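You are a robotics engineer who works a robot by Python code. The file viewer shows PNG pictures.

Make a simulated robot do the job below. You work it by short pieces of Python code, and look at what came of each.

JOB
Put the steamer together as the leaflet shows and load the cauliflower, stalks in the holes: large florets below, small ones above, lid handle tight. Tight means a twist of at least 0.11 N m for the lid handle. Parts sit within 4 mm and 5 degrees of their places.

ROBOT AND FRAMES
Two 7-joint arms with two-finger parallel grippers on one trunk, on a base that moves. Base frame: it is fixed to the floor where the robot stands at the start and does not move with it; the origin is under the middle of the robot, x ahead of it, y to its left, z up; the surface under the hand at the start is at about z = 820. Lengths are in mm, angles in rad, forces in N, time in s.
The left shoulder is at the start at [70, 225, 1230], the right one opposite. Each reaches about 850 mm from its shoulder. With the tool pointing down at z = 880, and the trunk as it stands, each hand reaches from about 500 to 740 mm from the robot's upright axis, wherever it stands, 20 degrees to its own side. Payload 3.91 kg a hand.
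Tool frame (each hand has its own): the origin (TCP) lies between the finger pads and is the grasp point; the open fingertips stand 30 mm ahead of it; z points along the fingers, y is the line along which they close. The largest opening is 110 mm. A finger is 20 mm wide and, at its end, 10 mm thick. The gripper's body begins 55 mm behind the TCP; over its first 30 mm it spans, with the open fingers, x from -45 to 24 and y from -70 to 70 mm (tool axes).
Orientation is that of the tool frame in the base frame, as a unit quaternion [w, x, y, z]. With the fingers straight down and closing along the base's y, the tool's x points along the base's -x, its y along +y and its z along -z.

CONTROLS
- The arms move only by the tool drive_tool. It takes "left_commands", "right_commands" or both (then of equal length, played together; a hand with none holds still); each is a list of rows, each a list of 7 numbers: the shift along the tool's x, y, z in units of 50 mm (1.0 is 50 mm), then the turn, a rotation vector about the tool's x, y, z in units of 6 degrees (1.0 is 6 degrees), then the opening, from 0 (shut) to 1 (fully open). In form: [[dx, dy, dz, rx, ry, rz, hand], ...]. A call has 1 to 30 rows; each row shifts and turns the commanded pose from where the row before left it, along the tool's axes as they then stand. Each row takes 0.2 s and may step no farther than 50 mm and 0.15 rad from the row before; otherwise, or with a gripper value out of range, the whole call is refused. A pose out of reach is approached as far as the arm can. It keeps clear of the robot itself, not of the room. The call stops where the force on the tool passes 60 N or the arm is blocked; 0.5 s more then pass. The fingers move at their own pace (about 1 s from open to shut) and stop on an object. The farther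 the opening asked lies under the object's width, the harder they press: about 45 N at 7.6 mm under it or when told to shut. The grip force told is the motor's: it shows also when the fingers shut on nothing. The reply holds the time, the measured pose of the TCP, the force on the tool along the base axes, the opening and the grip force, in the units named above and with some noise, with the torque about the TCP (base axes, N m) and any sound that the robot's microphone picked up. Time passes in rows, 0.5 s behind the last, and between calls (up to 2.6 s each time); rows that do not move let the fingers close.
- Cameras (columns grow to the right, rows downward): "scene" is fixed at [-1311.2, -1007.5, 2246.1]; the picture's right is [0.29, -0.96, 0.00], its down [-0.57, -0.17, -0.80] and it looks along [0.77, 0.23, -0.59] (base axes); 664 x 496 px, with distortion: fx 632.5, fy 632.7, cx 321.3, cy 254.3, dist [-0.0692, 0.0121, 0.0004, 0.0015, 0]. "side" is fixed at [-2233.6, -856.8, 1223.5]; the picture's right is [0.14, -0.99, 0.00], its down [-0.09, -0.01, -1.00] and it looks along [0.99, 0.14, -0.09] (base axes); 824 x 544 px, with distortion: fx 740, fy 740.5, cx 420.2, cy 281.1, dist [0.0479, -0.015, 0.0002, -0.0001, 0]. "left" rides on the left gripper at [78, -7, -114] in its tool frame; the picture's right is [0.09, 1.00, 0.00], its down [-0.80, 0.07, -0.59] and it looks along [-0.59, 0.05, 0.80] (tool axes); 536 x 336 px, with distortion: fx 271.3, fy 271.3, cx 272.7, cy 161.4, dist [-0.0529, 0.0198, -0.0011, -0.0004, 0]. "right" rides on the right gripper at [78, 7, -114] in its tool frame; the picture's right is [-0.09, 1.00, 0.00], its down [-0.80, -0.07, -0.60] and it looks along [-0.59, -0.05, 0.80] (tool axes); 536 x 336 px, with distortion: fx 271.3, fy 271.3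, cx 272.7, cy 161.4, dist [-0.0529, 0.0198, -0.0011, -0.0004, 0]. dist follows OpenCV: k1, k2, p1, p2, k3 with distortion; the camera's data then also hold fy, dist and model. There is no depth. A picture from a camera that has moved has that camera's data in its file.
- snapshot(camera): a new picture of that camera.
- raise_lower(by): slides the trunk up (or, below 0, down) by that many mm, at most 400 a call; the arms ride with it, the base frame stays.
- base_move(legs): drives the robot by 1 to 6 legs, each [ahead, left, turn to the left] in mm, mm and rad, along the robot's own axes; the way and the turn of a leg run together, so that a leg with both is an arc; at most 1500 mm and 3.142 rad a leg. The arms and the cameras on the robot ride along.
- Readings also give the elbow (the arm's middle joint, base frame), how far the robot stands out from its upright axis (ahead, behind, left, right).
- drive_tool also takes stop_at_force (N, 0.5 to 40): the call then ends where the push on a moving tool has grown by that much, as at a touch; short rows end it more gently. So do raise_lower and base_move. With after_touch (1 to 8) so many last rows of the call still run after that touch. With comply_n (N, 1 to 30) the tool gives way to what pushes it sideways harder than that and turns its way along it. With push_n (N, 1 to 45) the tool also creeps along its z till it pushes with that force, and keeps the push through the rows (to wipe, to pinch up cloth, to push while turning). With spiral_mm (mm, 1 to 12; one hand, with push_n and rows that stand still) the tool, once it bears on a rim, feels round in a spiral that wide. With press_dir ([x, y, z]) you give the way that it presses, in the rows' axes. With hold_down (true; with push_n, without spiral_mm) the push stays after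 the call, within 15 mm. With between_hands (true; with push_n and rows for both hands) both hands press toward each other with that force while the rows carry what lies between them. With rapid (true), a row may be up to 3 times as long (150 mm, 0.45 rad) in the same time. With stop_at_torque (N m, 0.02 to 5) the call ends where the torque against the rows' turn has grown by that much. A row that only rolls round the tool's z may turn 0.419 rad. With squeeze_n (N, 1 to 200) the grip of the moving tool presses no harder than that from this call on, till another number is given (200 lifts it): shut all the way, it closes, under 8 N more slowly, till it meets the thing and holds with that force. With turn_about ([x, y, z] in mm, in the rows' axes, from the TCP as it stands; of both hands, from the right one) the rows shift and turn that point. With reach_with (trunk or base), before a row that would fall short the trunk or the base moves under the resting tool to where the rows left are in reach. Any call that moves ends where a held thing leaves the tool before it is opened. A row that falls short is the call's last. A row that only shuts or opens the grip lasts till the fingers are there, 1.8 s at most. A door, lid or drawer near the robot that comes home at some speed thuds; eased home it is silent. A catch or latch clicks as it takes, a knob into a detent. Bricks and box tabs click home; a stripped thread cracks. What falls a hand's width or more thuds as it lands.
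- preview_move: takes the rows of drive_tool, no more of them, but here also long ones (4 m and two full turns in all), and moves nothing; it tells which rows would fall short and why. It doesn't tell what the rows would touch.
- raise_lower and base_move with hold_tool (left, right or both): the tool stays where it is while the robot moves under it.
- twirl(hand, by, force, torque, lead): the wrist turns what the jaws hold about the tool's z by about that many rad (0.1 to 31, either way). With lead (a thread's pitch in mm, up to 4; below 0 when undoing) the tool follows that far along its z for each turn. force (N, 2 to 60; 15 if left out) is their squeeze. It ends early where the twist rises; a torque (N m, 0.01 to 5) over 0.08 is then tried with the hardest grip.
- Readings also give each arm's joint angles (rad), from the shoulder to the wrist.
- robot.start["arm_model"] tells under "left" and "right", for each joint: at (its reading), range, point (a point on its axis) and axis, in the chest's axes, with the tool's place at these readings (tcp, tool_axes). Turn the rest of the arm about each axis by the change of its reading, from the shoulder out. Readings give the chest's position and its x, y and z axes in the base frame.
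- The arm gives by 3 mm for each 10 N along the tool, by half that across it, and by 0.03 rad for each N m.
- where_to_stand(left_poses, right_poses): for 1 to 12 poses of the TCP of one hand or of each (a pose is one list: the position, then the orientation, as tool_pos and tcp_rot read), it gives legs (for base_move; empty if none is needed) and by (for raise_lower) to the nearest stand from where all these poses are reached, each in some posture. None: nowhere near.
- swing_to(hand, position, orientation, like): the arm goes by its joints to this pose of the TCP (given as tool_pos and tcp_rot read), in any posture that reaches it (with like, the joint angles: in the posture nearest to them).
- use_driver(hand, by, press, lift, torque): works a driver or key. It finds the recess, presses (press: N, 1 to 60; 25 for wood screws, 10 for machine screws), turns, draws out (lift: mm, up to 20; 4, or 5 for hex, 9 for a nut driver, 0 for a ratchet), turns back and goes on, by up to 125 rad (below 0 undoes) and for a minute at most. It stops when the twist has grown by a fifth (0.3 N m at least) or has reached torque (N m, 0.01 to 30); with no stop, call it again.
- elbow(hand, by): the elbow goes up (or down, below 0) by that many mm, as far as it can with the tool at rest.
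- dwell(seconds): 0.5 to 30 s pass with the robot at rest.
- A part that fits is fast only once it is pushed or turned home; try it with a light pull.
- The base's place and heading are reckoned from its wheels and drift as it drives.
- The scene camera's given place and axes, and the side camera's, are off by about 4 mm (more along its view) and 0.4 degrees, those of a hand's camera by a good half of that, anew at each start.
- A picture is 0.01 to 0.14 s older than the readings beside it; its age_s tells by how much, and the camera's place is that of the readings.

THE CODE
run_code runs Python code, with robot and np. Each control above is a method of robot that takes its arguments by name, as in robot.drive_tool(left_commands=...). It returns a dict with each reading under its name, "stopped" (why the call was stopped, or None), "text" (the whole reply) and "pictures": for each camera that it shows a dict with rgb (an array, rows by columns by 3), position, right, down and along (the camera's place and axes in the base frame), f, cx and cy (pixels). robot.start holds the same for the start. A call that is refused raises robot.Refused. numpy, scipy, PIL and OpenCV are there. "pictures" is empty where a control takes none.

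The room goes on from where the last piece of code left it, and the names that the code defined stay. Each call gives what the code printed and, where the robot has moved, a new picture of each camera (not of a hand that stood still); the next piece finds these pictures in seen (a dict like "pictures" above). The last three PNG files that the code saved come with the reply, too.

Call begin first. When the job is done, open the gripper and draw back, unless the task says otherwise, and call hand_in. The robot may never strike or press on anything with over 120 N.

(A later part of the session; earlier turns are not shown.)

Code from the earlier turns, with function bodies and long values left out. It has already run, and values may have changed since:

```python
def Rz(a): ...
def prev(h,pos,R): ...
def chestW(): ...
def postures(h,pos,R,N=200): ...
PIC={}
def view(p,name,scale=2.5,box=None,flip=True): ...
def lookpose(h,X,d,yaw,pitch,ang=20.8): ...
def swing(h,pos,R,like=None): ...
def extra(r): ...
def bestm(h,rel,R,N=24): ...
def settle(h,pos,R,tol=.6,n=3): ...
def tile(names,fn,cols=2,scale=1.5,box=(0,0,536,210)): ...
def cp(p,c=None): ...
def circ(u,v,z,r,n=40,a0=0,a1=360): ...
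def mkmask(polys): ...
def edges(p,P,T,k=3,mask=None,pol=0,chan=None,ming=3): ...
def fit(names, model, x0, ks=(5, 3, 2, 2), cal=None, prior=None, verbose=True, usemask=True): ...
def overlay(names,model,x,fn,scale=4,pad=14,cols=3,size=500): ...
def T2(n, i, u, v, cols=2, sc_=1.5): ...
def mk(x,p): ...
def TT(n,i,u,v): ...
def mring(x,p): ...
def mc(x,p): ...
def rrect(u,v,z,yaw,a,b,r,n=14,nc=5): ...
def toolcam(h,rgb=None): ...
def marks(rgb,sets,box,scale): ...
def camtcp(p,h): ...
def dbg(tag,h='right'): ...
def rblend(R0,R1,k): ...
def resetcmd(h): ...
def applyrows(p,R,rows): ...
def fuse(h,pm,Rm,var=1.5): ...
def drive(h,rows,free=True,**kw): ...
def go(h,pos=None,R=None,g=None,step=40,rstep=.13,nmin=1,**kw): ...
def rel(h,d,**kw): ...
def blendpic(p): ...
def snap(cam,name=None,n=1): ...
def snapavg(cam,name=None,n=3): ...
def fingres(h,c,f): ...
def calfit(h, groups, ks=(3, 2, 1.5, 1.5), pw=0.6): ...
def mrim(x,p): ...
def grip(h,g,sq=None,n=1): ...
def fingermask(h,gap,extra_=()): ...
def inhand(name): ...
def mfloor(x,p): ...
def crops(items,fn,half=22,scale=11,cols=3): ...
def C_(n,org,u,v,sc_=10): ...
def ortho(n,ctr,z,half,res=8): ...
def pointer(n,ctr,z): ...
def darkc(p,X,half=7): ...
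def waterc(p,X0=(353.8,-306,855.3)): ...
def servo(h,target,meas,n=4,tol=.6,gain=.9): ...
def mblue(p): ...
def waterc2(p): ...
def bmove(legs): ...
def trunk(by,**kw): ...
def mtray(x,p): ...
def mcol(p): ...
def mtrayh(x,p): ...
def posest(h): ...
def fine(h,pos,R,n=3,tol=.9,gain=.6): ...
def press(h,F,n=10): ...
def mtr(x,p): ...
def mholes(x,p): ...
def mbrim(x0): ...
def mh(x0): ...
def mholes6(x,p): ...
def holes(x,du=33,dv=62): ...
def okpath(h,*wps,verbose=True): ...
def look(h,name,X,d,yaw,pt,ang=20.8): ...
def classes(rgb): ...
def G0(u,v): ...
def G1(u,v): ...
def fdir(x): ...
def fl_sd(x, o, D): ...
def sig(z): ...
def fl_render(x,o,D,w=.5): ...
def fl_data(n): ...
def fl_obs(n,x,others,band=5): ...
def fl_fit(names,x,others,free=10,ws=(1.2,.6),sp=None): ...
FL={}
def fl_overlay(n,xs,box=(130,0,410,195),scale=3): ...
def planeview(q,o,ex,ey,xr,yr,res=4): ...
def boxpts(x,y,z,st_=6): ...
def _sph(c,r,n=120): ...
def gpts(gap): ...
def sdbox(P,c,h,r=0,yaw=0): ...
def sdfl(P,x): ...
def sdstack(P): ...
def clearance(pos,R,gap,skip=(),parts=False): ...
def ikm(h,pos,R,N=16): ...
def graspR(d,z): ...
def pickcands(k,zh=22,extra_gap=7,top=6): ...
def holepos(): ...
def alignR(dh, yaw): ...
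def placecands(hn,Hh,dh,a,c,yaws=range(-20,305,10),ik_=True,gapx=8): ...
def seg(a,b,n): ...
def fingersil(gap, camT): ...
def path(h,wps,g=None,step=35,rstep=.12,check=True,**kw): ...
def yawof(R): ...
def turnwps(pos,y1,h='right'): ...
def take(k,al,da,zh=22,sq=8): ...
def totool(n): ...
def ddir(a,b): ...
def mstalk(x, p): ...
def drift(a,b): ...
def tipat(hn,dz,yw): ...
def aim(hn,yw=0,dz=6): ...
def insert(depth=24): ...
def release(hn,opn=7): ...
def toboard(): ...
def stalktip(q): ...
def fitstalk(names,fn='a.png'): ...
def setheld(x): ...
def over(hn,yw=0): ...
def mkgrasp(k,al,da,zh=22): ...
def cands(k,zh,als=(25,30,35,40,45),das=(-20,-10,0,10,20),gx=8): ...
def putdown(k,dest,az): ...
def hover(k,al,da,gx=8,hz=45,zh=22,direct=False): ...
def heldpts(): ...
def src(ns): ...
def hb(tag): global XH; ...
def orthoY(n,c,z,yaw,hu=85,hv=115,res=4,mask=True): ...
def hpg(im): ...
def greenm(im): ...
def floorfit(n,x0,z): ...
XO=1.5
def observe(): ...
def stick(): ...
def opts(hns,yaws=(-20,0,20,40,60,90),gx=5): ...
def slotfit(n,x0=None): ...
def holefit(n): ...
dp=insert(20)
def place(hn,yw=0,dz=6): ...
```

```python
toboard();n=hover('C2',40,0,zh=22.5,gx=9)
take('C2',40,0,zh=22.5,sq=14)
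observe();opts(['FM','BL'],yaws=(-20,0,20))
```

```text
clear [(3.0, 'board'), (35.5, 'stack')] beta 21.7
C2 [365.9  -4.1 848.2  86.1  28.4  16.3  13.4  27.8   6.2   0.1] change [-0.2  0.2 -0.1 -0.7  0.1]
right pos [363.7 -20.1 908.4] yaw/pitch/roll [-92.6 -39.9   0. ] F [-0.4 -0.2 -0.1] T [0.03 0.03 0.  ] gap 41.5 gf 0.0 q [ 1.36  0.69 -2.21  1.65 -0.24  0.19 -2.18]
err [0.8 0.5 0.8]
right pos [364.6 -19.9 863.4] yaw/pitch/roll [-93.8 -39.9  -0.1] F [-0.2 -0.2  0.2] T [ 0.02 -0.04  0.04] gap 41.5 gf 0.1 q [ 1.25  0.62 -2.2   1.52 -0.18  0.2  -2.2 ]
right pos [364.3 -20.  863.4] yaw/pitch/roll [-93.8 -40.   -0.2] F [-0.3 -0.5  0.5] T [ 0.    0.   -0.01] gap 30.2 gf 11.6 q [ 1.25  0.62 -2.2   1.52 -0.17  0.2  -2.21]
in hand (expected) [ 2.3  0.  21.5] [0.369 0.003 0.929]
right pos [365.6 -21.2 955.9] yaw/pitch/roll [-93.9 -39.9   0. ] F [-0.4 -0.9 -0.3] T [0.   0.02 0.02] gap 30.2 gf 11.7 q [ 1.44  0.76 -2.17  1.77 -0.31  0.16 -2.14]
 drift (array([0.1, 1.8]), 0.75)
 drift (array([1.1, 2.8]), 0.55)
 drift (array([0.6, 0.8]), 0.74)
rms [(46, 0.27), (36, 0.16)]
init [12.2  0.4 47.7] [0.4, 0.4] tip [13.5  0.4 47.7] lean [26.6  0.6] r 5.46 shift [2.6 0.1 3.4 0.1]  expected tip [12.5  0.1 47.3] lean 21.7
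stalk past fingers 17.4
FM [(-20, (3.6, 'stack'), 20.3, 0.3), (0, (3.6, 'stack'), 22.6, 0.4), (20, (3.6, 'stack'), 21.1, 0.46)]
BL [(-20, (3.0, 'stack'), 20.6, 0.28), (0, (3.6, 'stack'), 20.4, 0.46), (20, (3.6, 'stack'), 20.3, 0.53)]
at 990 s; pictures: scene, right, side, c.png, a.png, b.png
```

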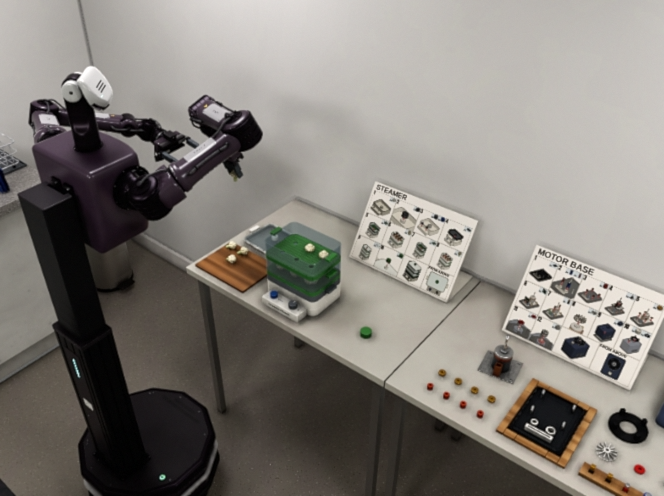

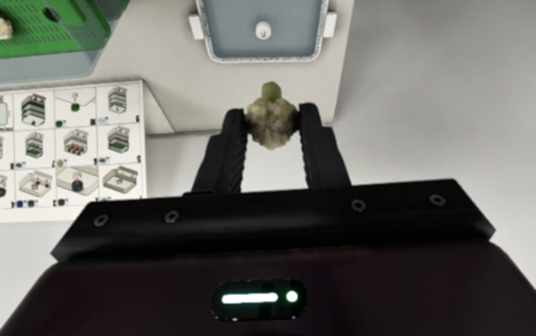

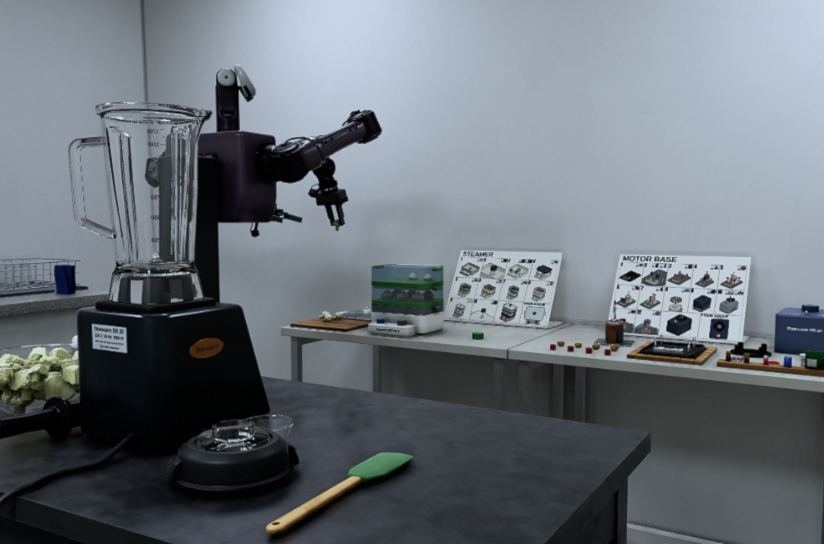

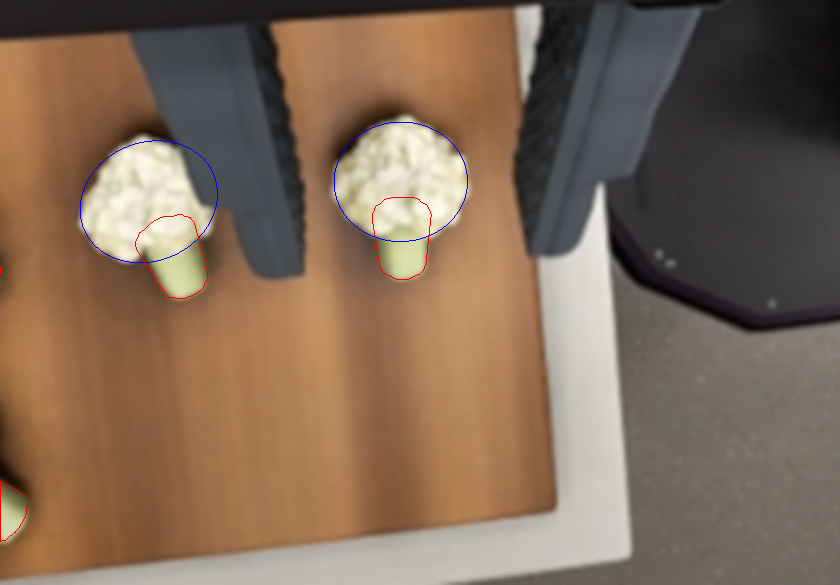

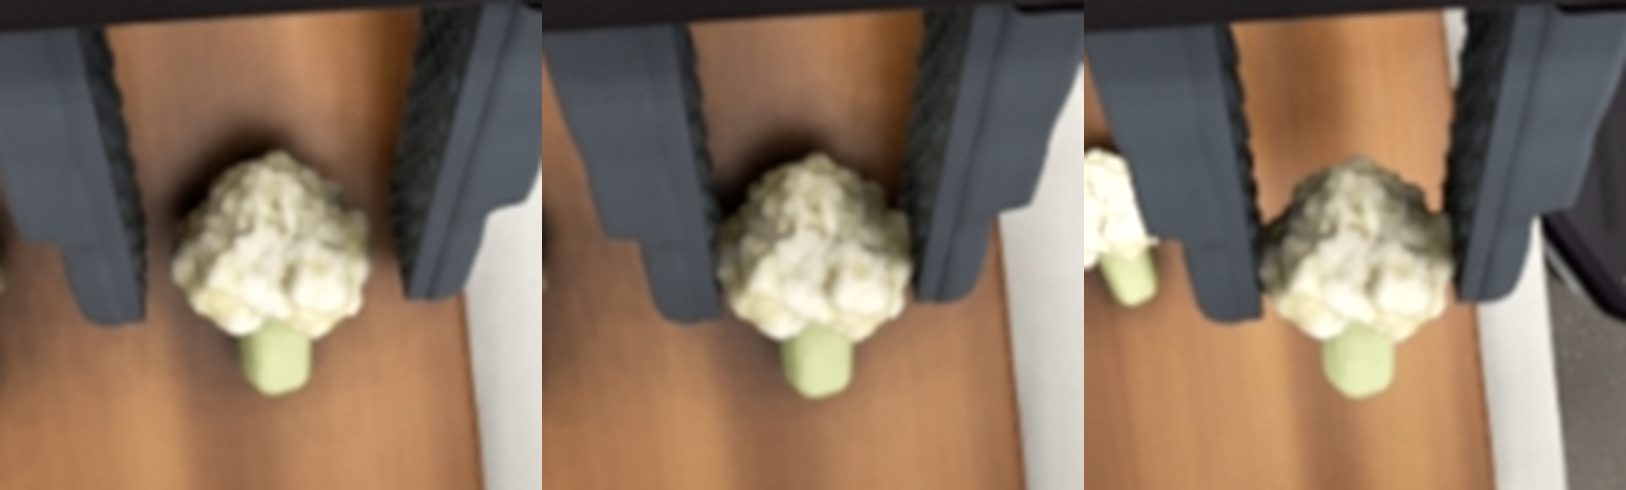

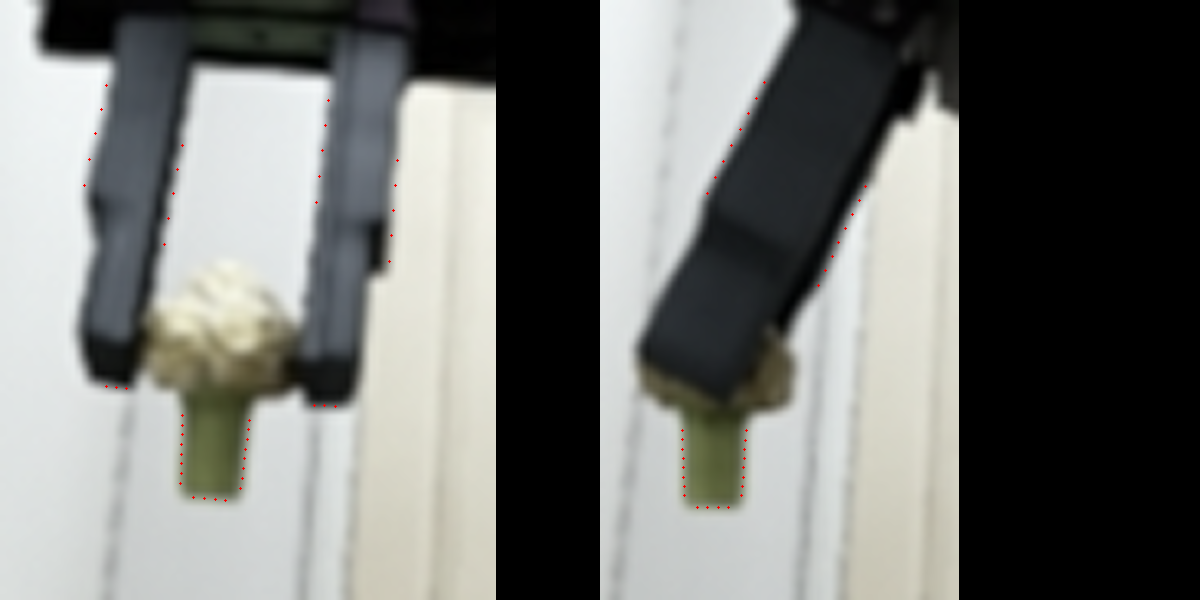

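```python
place('FM')
for k in('A0','A1'):
    pos,R=mkgrasp(k,0,0,20);print(k,'vertical',yawof(R).round(),clearance(pos,R,42,skip=(k,)),[ikm('right',pos+[0,0,s_],R)[0] for s_ in(0,95)])
cands('B1',22.5,als=(33,35,37),das=(0,))
```

```text
obr->ov [-0.1  0.1] 0.95
clear at seat [(-2.0, 'stack'), (17.8, 'stack')]
 basket [ 455.9 -325.3] tip [ 422.8 -324.3 1000.4] err [ 0.1 -0.7] drift (array([-0. ,  0.2]), 0.92)
  >> stopped in row 20 (right hand): the force on the tool changed by as much as was asked; the commanded pose now lies on the row's line, as far along as the tool got
right pos [ 413.6 -325.3 1028.5] yaw/pitch/roll [ 0.1 26.4 -0.8] F [-0.4  0.4  0.4] T [ 0.   -0.01  0.  ] gap 30.2 gf 12.0 q [ 1.8   1.37 -2.22  1.96 -0.75 -0.35  2.02]
tip depth 15.8 drift (array([0. , 0.4]), 0.91)
after release drift (array([ 0. , -1.6]), 0.94)
right pos [ 413.3 -325.3 1028.7] yaw/pitch/roll [ 0.1 26.4 -0.8] F [-1.  -0.2  0.1] T [-0.   -0.02 -0.02] gap 37.5 gf 0.1 q [ 1.81  1.37 -2.22  1.96 -0.75 -0.35  2.02]
A0 vertical 304.0 [(6.2, 'board'), (60.1, 'A1')] [0.08, 0.28]
A1 vertical 313.0 [(5.8, 'board'), (58.9, 'B1')] [0.29, 0.25]
   B1 (37, 0, 26, (3.2, 'board'), (16.2, 'stack')) [0.49, 0.47]
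   B1 (35, 0, 28, (3.3, 'board'), (22.5, 'stack')) [0.55, 0.62]
   B1 (33, 0, 30, (3.5, 'board'), (28.5, 'stack')) [0.55, 0.62]
at 1006 s; pictures: scene, right, side, a.png
```

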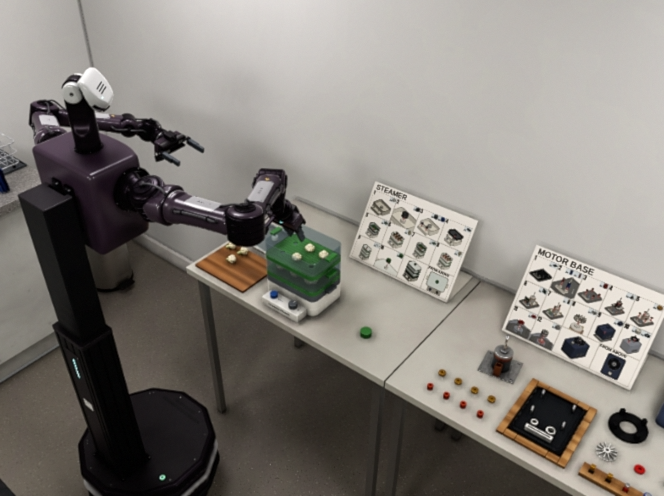

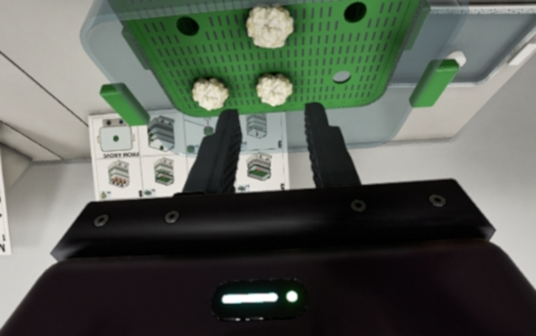

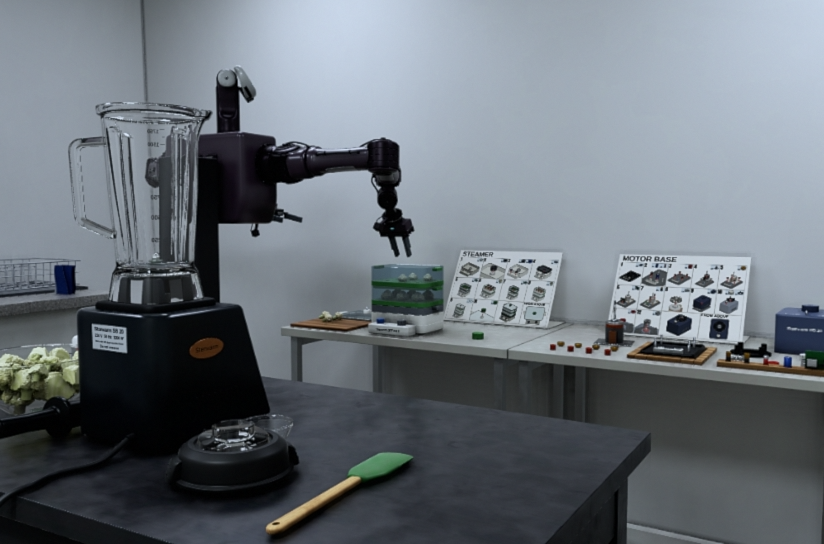

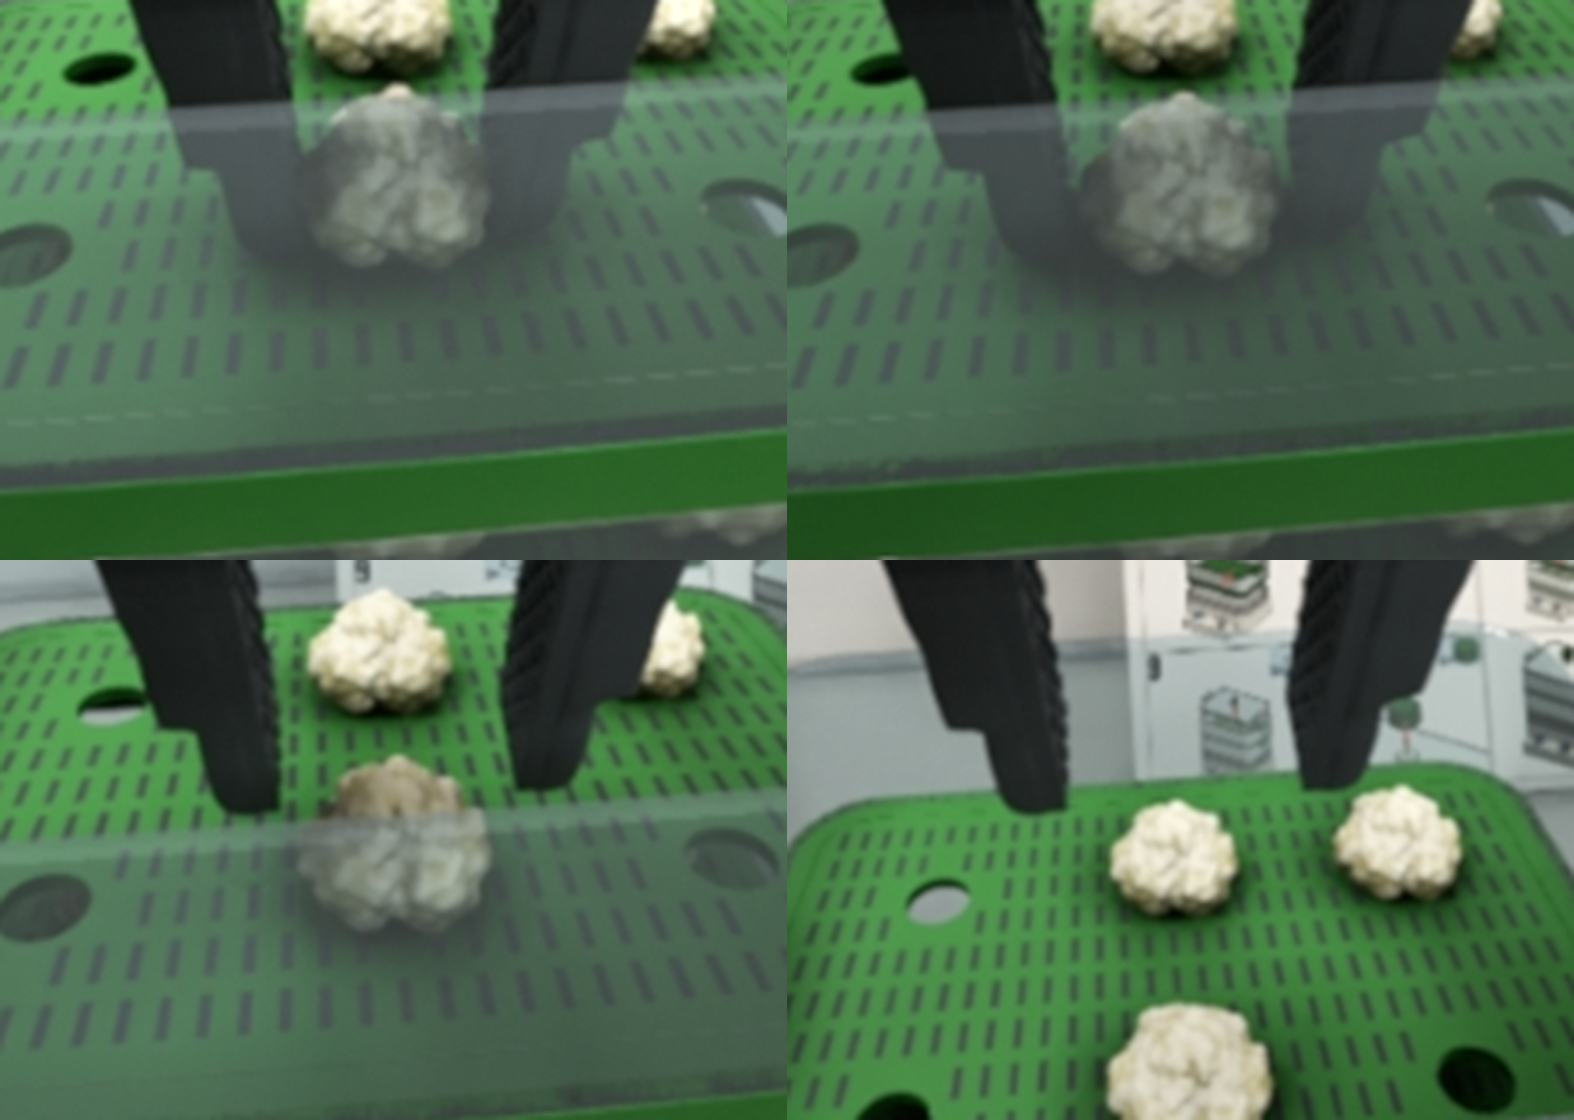

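```python
toboard();n=hover('B1',35,0,zh=22.5,gx=9)
take('B1',35,0,zh=22.5,sq=14)
observe();opts(['BL'],yaws=(-20,0,20))
```

```text
clear [(3.3, 'board'), (22.5, 'stack')] beta 28.4
B1 [425.9  -6.6 848.6  96.9  27.8  16.4  13.6  27.8   5.9   0.1] change [-0.5 -0.1  0.4 -0.3  1.2]
right pos [428.6 -23.  909.3] yaw/pitch/roll [-82.8 -34.8  -0.2] F [-0.6  0.2  0.5] T [0.03 0.02 0.03] gap 41.2 gf 0.1 q [ 1.41  0.5  -2.19  1.35 -0.41  0.42 -2.28]
err [-1.1 -0.5  2.4]
right pos [426.4 -20.8 867.3] yaw/pitch/roll [-83.  -34.9  -0.1] F [0.5 0.2 0.3] T [-0.    0.01  0.01] gap 41.2 gf 0.0 q [ 1.31  0.44 -2.2   1.22 -0.36  0.44 -2.31]
right pos [426.1 -21.8 867.4] yaw/pitch/roll [-83.6 -34.8  -0.1] F [-0.7 -0.5  0.3] T [-0.04  0.02 -0.01] gap 30.3 gf 11.9 q [ 1.31  0.44 -2.2   1.23 -0.36  0.43 -2.3 ]
in hand (expected) [ 0.8  0.  23.3] [0.46  0.003 0.888]
right pos [427.8 -23.  956.7] yaw/pitch/roll [-83.4 -34.8  -0.1] F [0.6 0.8 0. ] T [-0.01  0.02  0.  ] gap 30.3 gf 12.4 q [ 1.51  0.57 -2.16  1.49 -0.48  0.39 -2.23]
 drift (array([0.2, 1.2]), 0.83)
 drift (array([1.7, 2.4]), 0.6)
 drift (array([1.1, 1.7]), 0.69)
rms [(46, 0.28), (36, 0.21)]
init [11.4 -0.8 47.7] [0.6, 0.6] tip [13.8 -0.  48.4] lean [31.2 -0.3] r 5.43 shift [3.2 1.8 3.9 1.2]  expected tip [13.6  0.1 48. ] lean 27.4
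stalk past fingers 17.7
BL [(-20, (1.9, 'stack'), 16.7, 0.29), (0, (3.7, 'stack'), 16.8, 0.52), (20, (3.7, 'stack'), 16.9, 0.6)]
at 1038 s; pictures: scene, right, side, c.png, a.png, b.png
```

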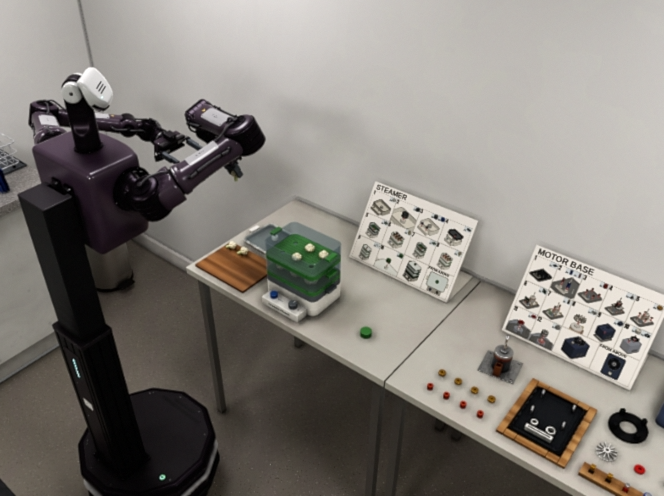

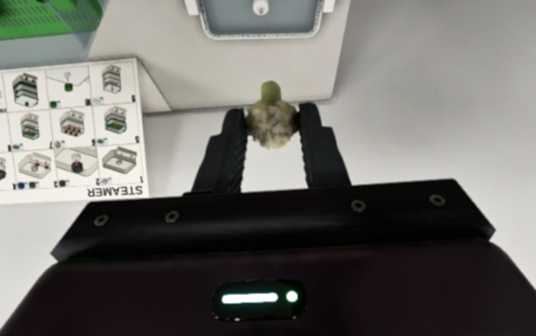

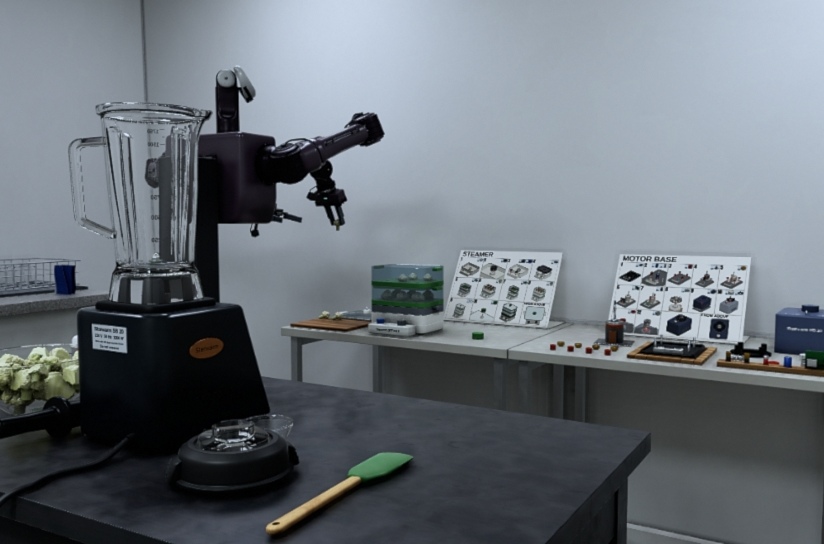

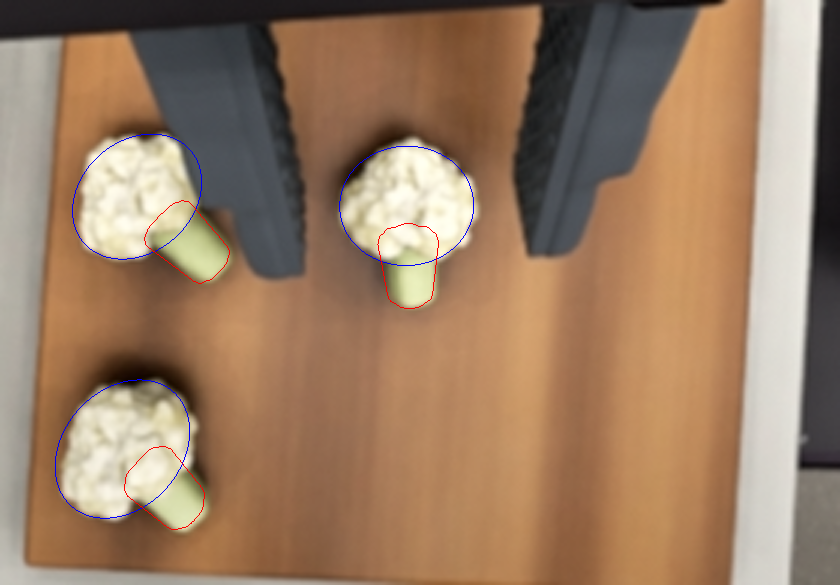

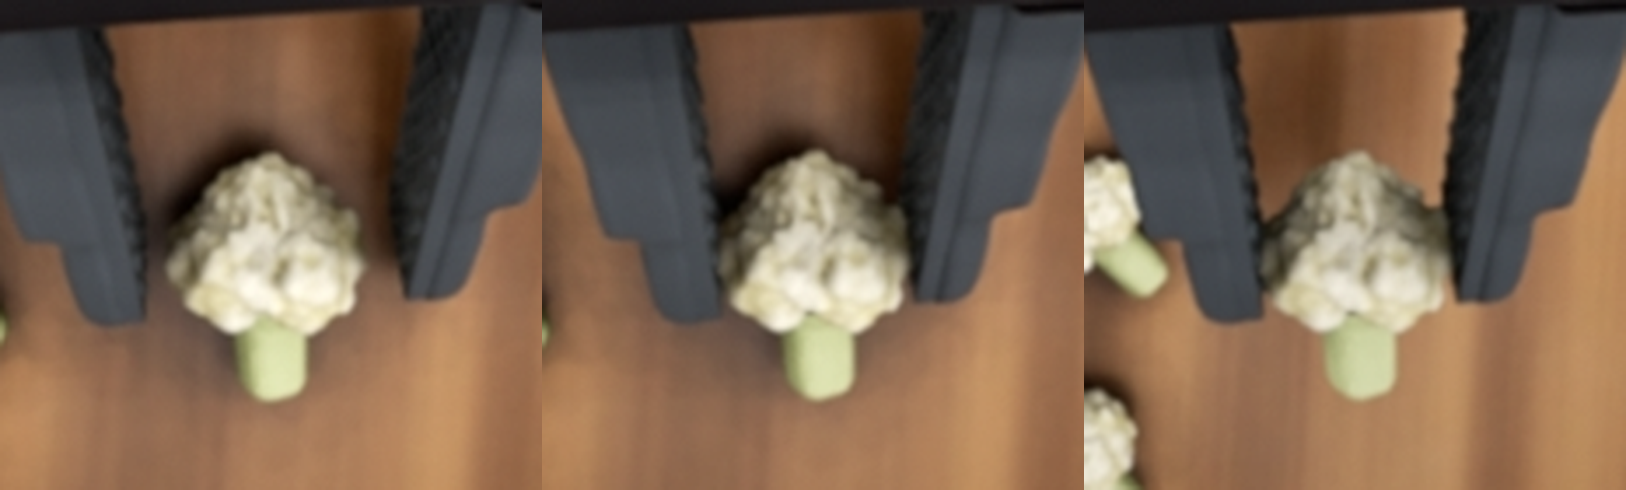

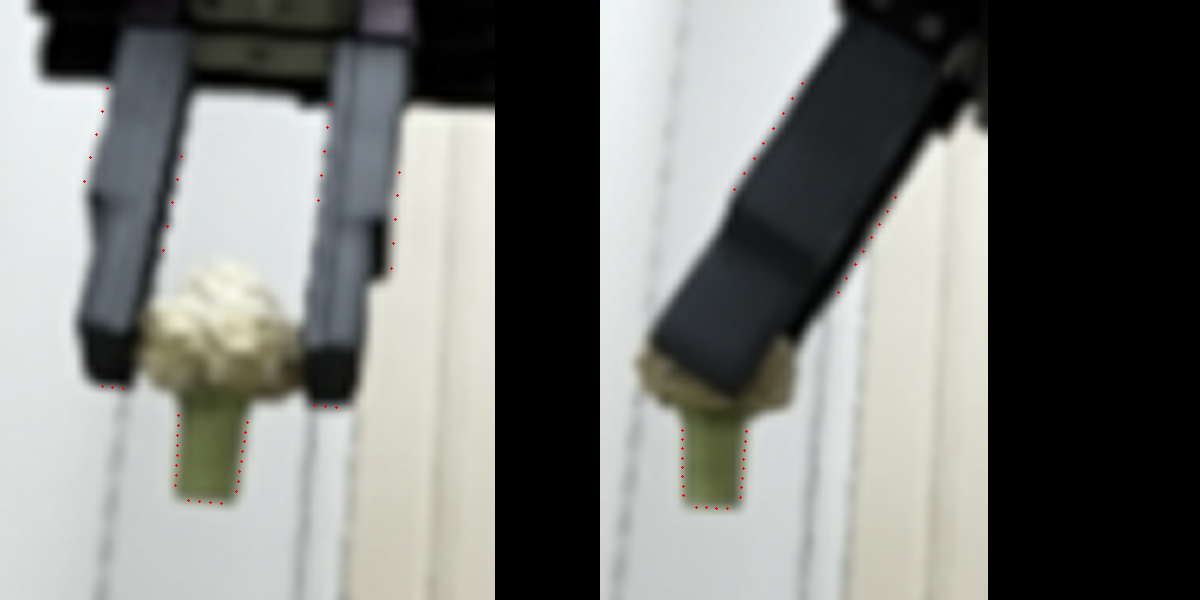

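```python
place('BL')
FLIP=False
def mkgrasp(k,al,da,zh=22):
    x=FL[k];a=np.radians(x[3]+da);t=np.radians(al);z=np.array([np.sin(t)*np.cos(a),np.sin(t)*np.sin(a),-np.cos(t)]);R=graspR(fdir(x),z)
    if FLIP: R=R@Rz(np.pi);return x[:3]-R@[0,0,zh],R
    return x[:3]-R@[XO,0,zh],R
FLIP=True
for k in('A0','A1'):
    pos,R=mkgrasp(k,0,0,20);print(k,'vertical',yawof(R).round(),clearance(pos,R,42,skip=(k,)),[ikm('right',pos+[0,0,s_],R)[0] for s_ in(0,95)])
FLIP=False
```

```text
obr->ov [-0.3 -0. ] 0.91
clear at seat [(-1.6, 'stack'), (11.5, 'stack')]
 basket [ 457.1 -326.1] tip [ 489.6 -263.1 1001.6] err [ 1.  -1.3] drift (array([-0.4,  0.2]), 0.86)
 basket [ 456.4 -326.1] tip [ 489.7 -263.8 1001.1] err [ 0.2 -0.5] drift (array([-0.4,  0.1]), 0.87)
  >> stopped in row 22 (right hand): the force on the tool changed by as much as was asked; the commanded pose now lies on the row's line, as far along as the tool got
right pos [ 475.7 -265.3 1028.2] yaw/pitch/roll [-0.  31.1  0.5] F [0.4 0.6 0.3] T [ 0.02 -0.   -0.02] gap 30.3 gf 12.6 q [ 1.72  1.11 -2.16  1.85 -0.66 -0.39  2.16]
tip depth 16.2 drift (array([-0.5,  0.6]), 0.76)
after release drift (array([-0.3, -1.6]), 0.93)
right pos [ 476.1 -264.3 1028.3] yaw/pitch/roll [-0.  31.1  0.5] F [-0.3  0.9  0.1] T [-0.01 -0.01  0.02] gap 37.4 gf 0.1 q [ 1.72  1.11 -2.16  1.85 -0.66 -0.39  2.16]
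A0 vertical 124.0 [(6.2, 'board'), (60.8, 'A1')] [0.07, 0.29]
A1 vertical 133.0 [(5.8, 'board'), (58.7, 'A0')] [0.35, 0.41]
at 1055 s; pictures: scene, right, side, a.png
```

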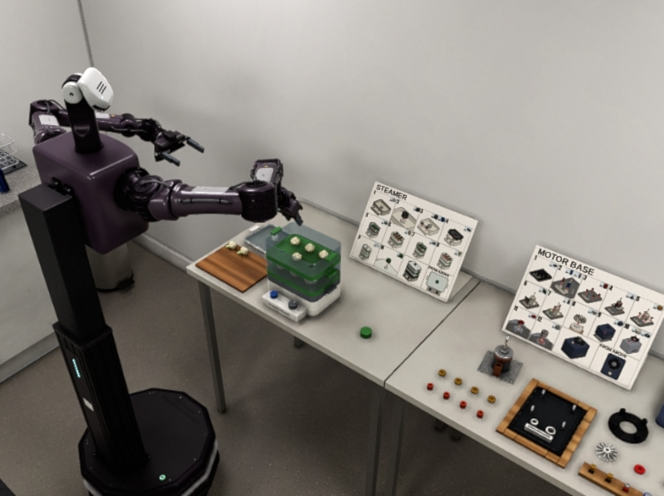

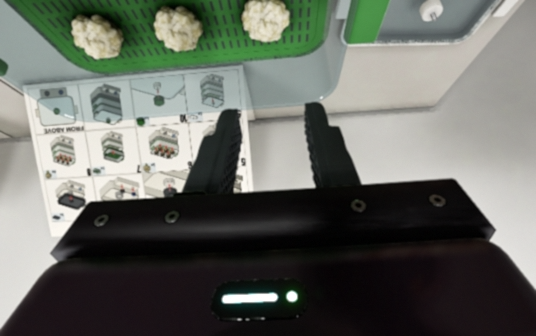

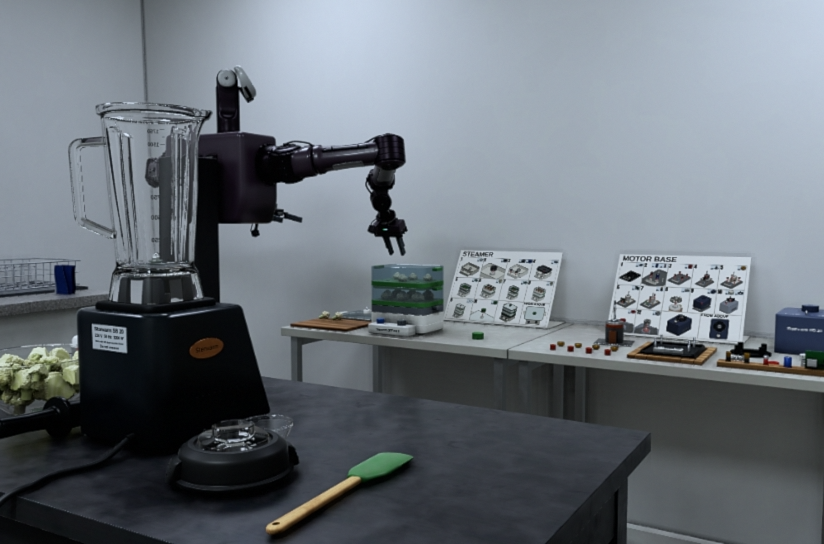

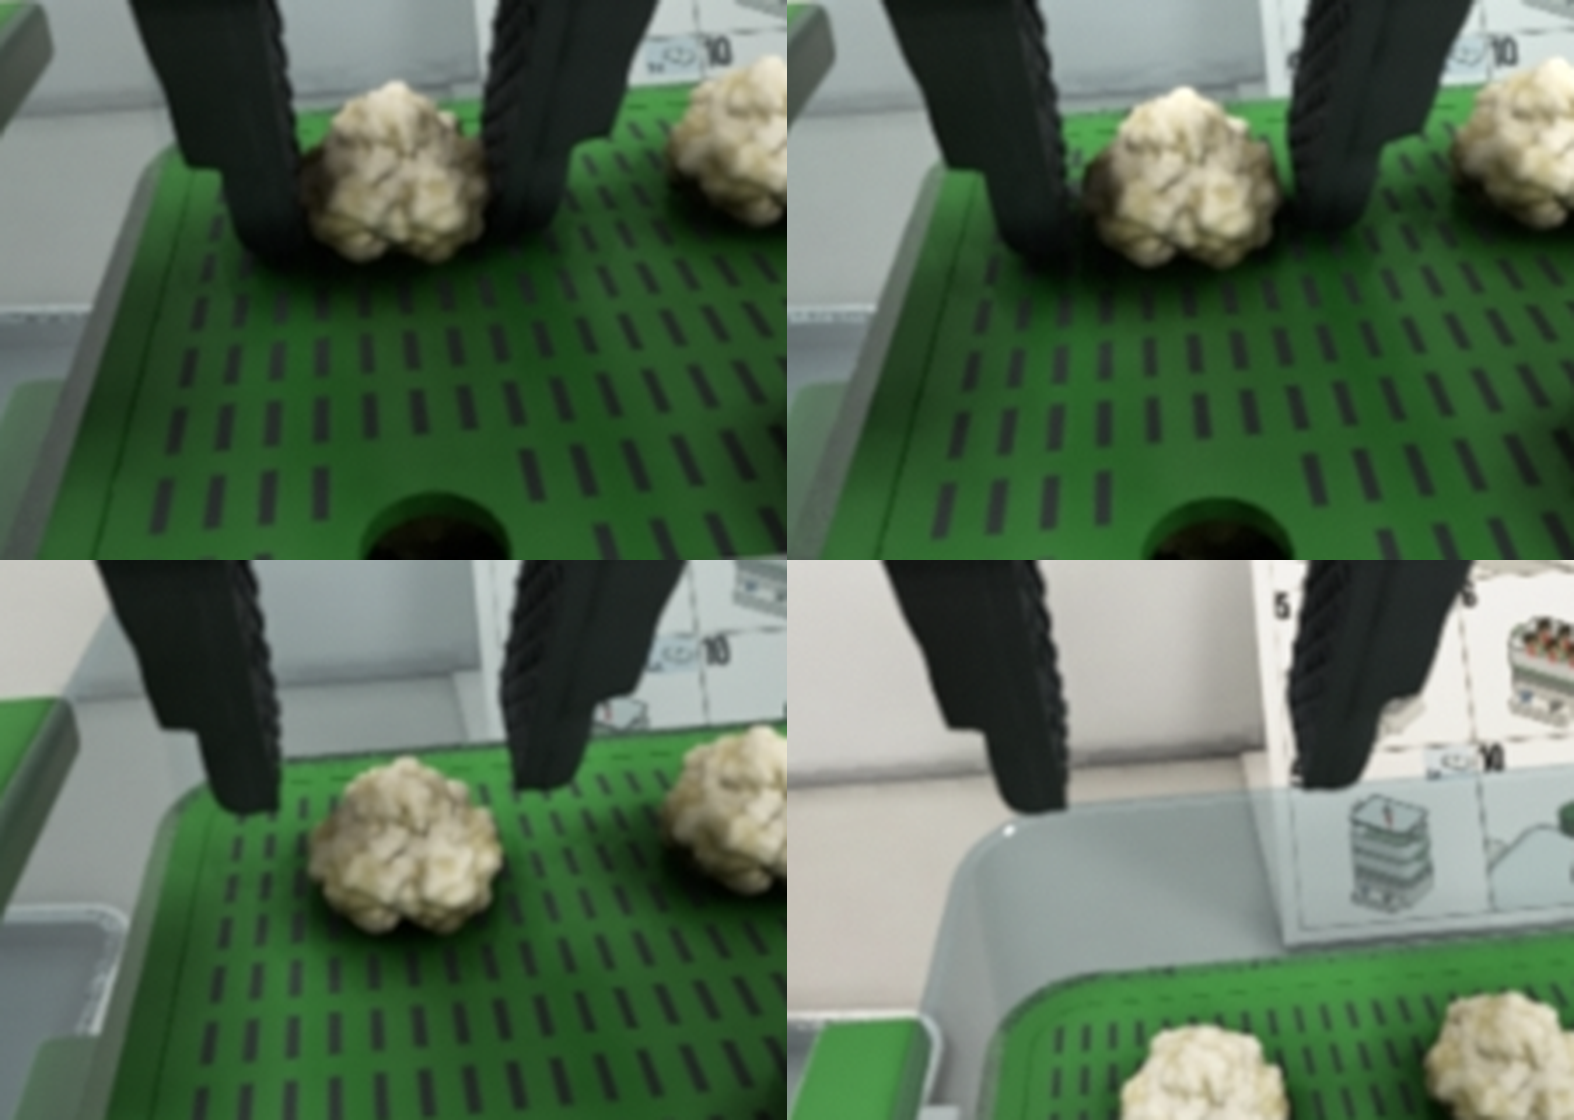

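```python
toboard();path('right',turnwps((470,-20,1090),120));trunk(-70)
FLIP=True
n=hover('A1',0,0,zh=20,gx=9,direct=True)
take('A1',0,0,zh=20,sq=14)
putdown('A1',(368,52),88)
FLIP=False
```

```text
[ -62.3   44.6 1304.1]
clear [(5.8, 'board'), (58.7, 'A0')] beta 63.5
A1 [490.7  -4.9 848.2 133.4  27.5  16.2  13.   27.6   5.9   0.1] change [-0.1  0.4  0.4  0.5  1. ]
right pos [491.5  -5.5 909.8] yaw/pitch/roll [133.    0.3   0. ] F [ 0.8  1.1 -0.3] T [-0.   -0.02  0.03] gap 41.5 gf 0.0 q [ 1.65  0.06 -2.23  1.14 -0.98  0.33  0.4 ]
err [-1.2  1.6  1.5]
right pos [490.8  -4.4 870.5] yaw/pitch/roll [133.2   0.2   0.1] F [ 0.1 -0.4 -0.2] T [-0.03 -0.01 -0.03] gap 41.5 gf 0.1 q [ 1.55  0.03 -2.23  1.04 -0.97  0.3   0.35]
right pos [490.7  -4.4 870.1] yaw/pitch/roll [133.2   0.2   0.1] F [-0.   0.3  0.6] T [ 0.02 -0.03 -0.01] gap 30.5 gf 12.2 q [ 1.55  0.03 -2.23  1.04 -0.97  0.3   0.35]
in hand (expected) [ 0.3  0.  22. ] [-0.885  0.001  0.465]
right pos [489.   -4.2 961. ] yaw/pitch/roll [133.2   0.1   0.2] F [-0.4  0.4  0. ] T [-0.02 -0.01 -0.03] gap 30.5 gf 12.3 q [ 1.72  0.11 -2.14  1.21 -1.1   0.33  0.38]
clear [(8.2, 'board'), (81.6, 'A0')]
drift (array([0.1, 0. ]), 0.92)
  >> stopped in row 17 (right hand): the force on the tool changed by as much as was asked; the commanded pose now lies on the row's line, as far along as the tool got
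head at [368.5  53.  847. ] was z 848.2
at 1081 s; pictures: scene, right, left, side, c.png, a.png, b.png
```

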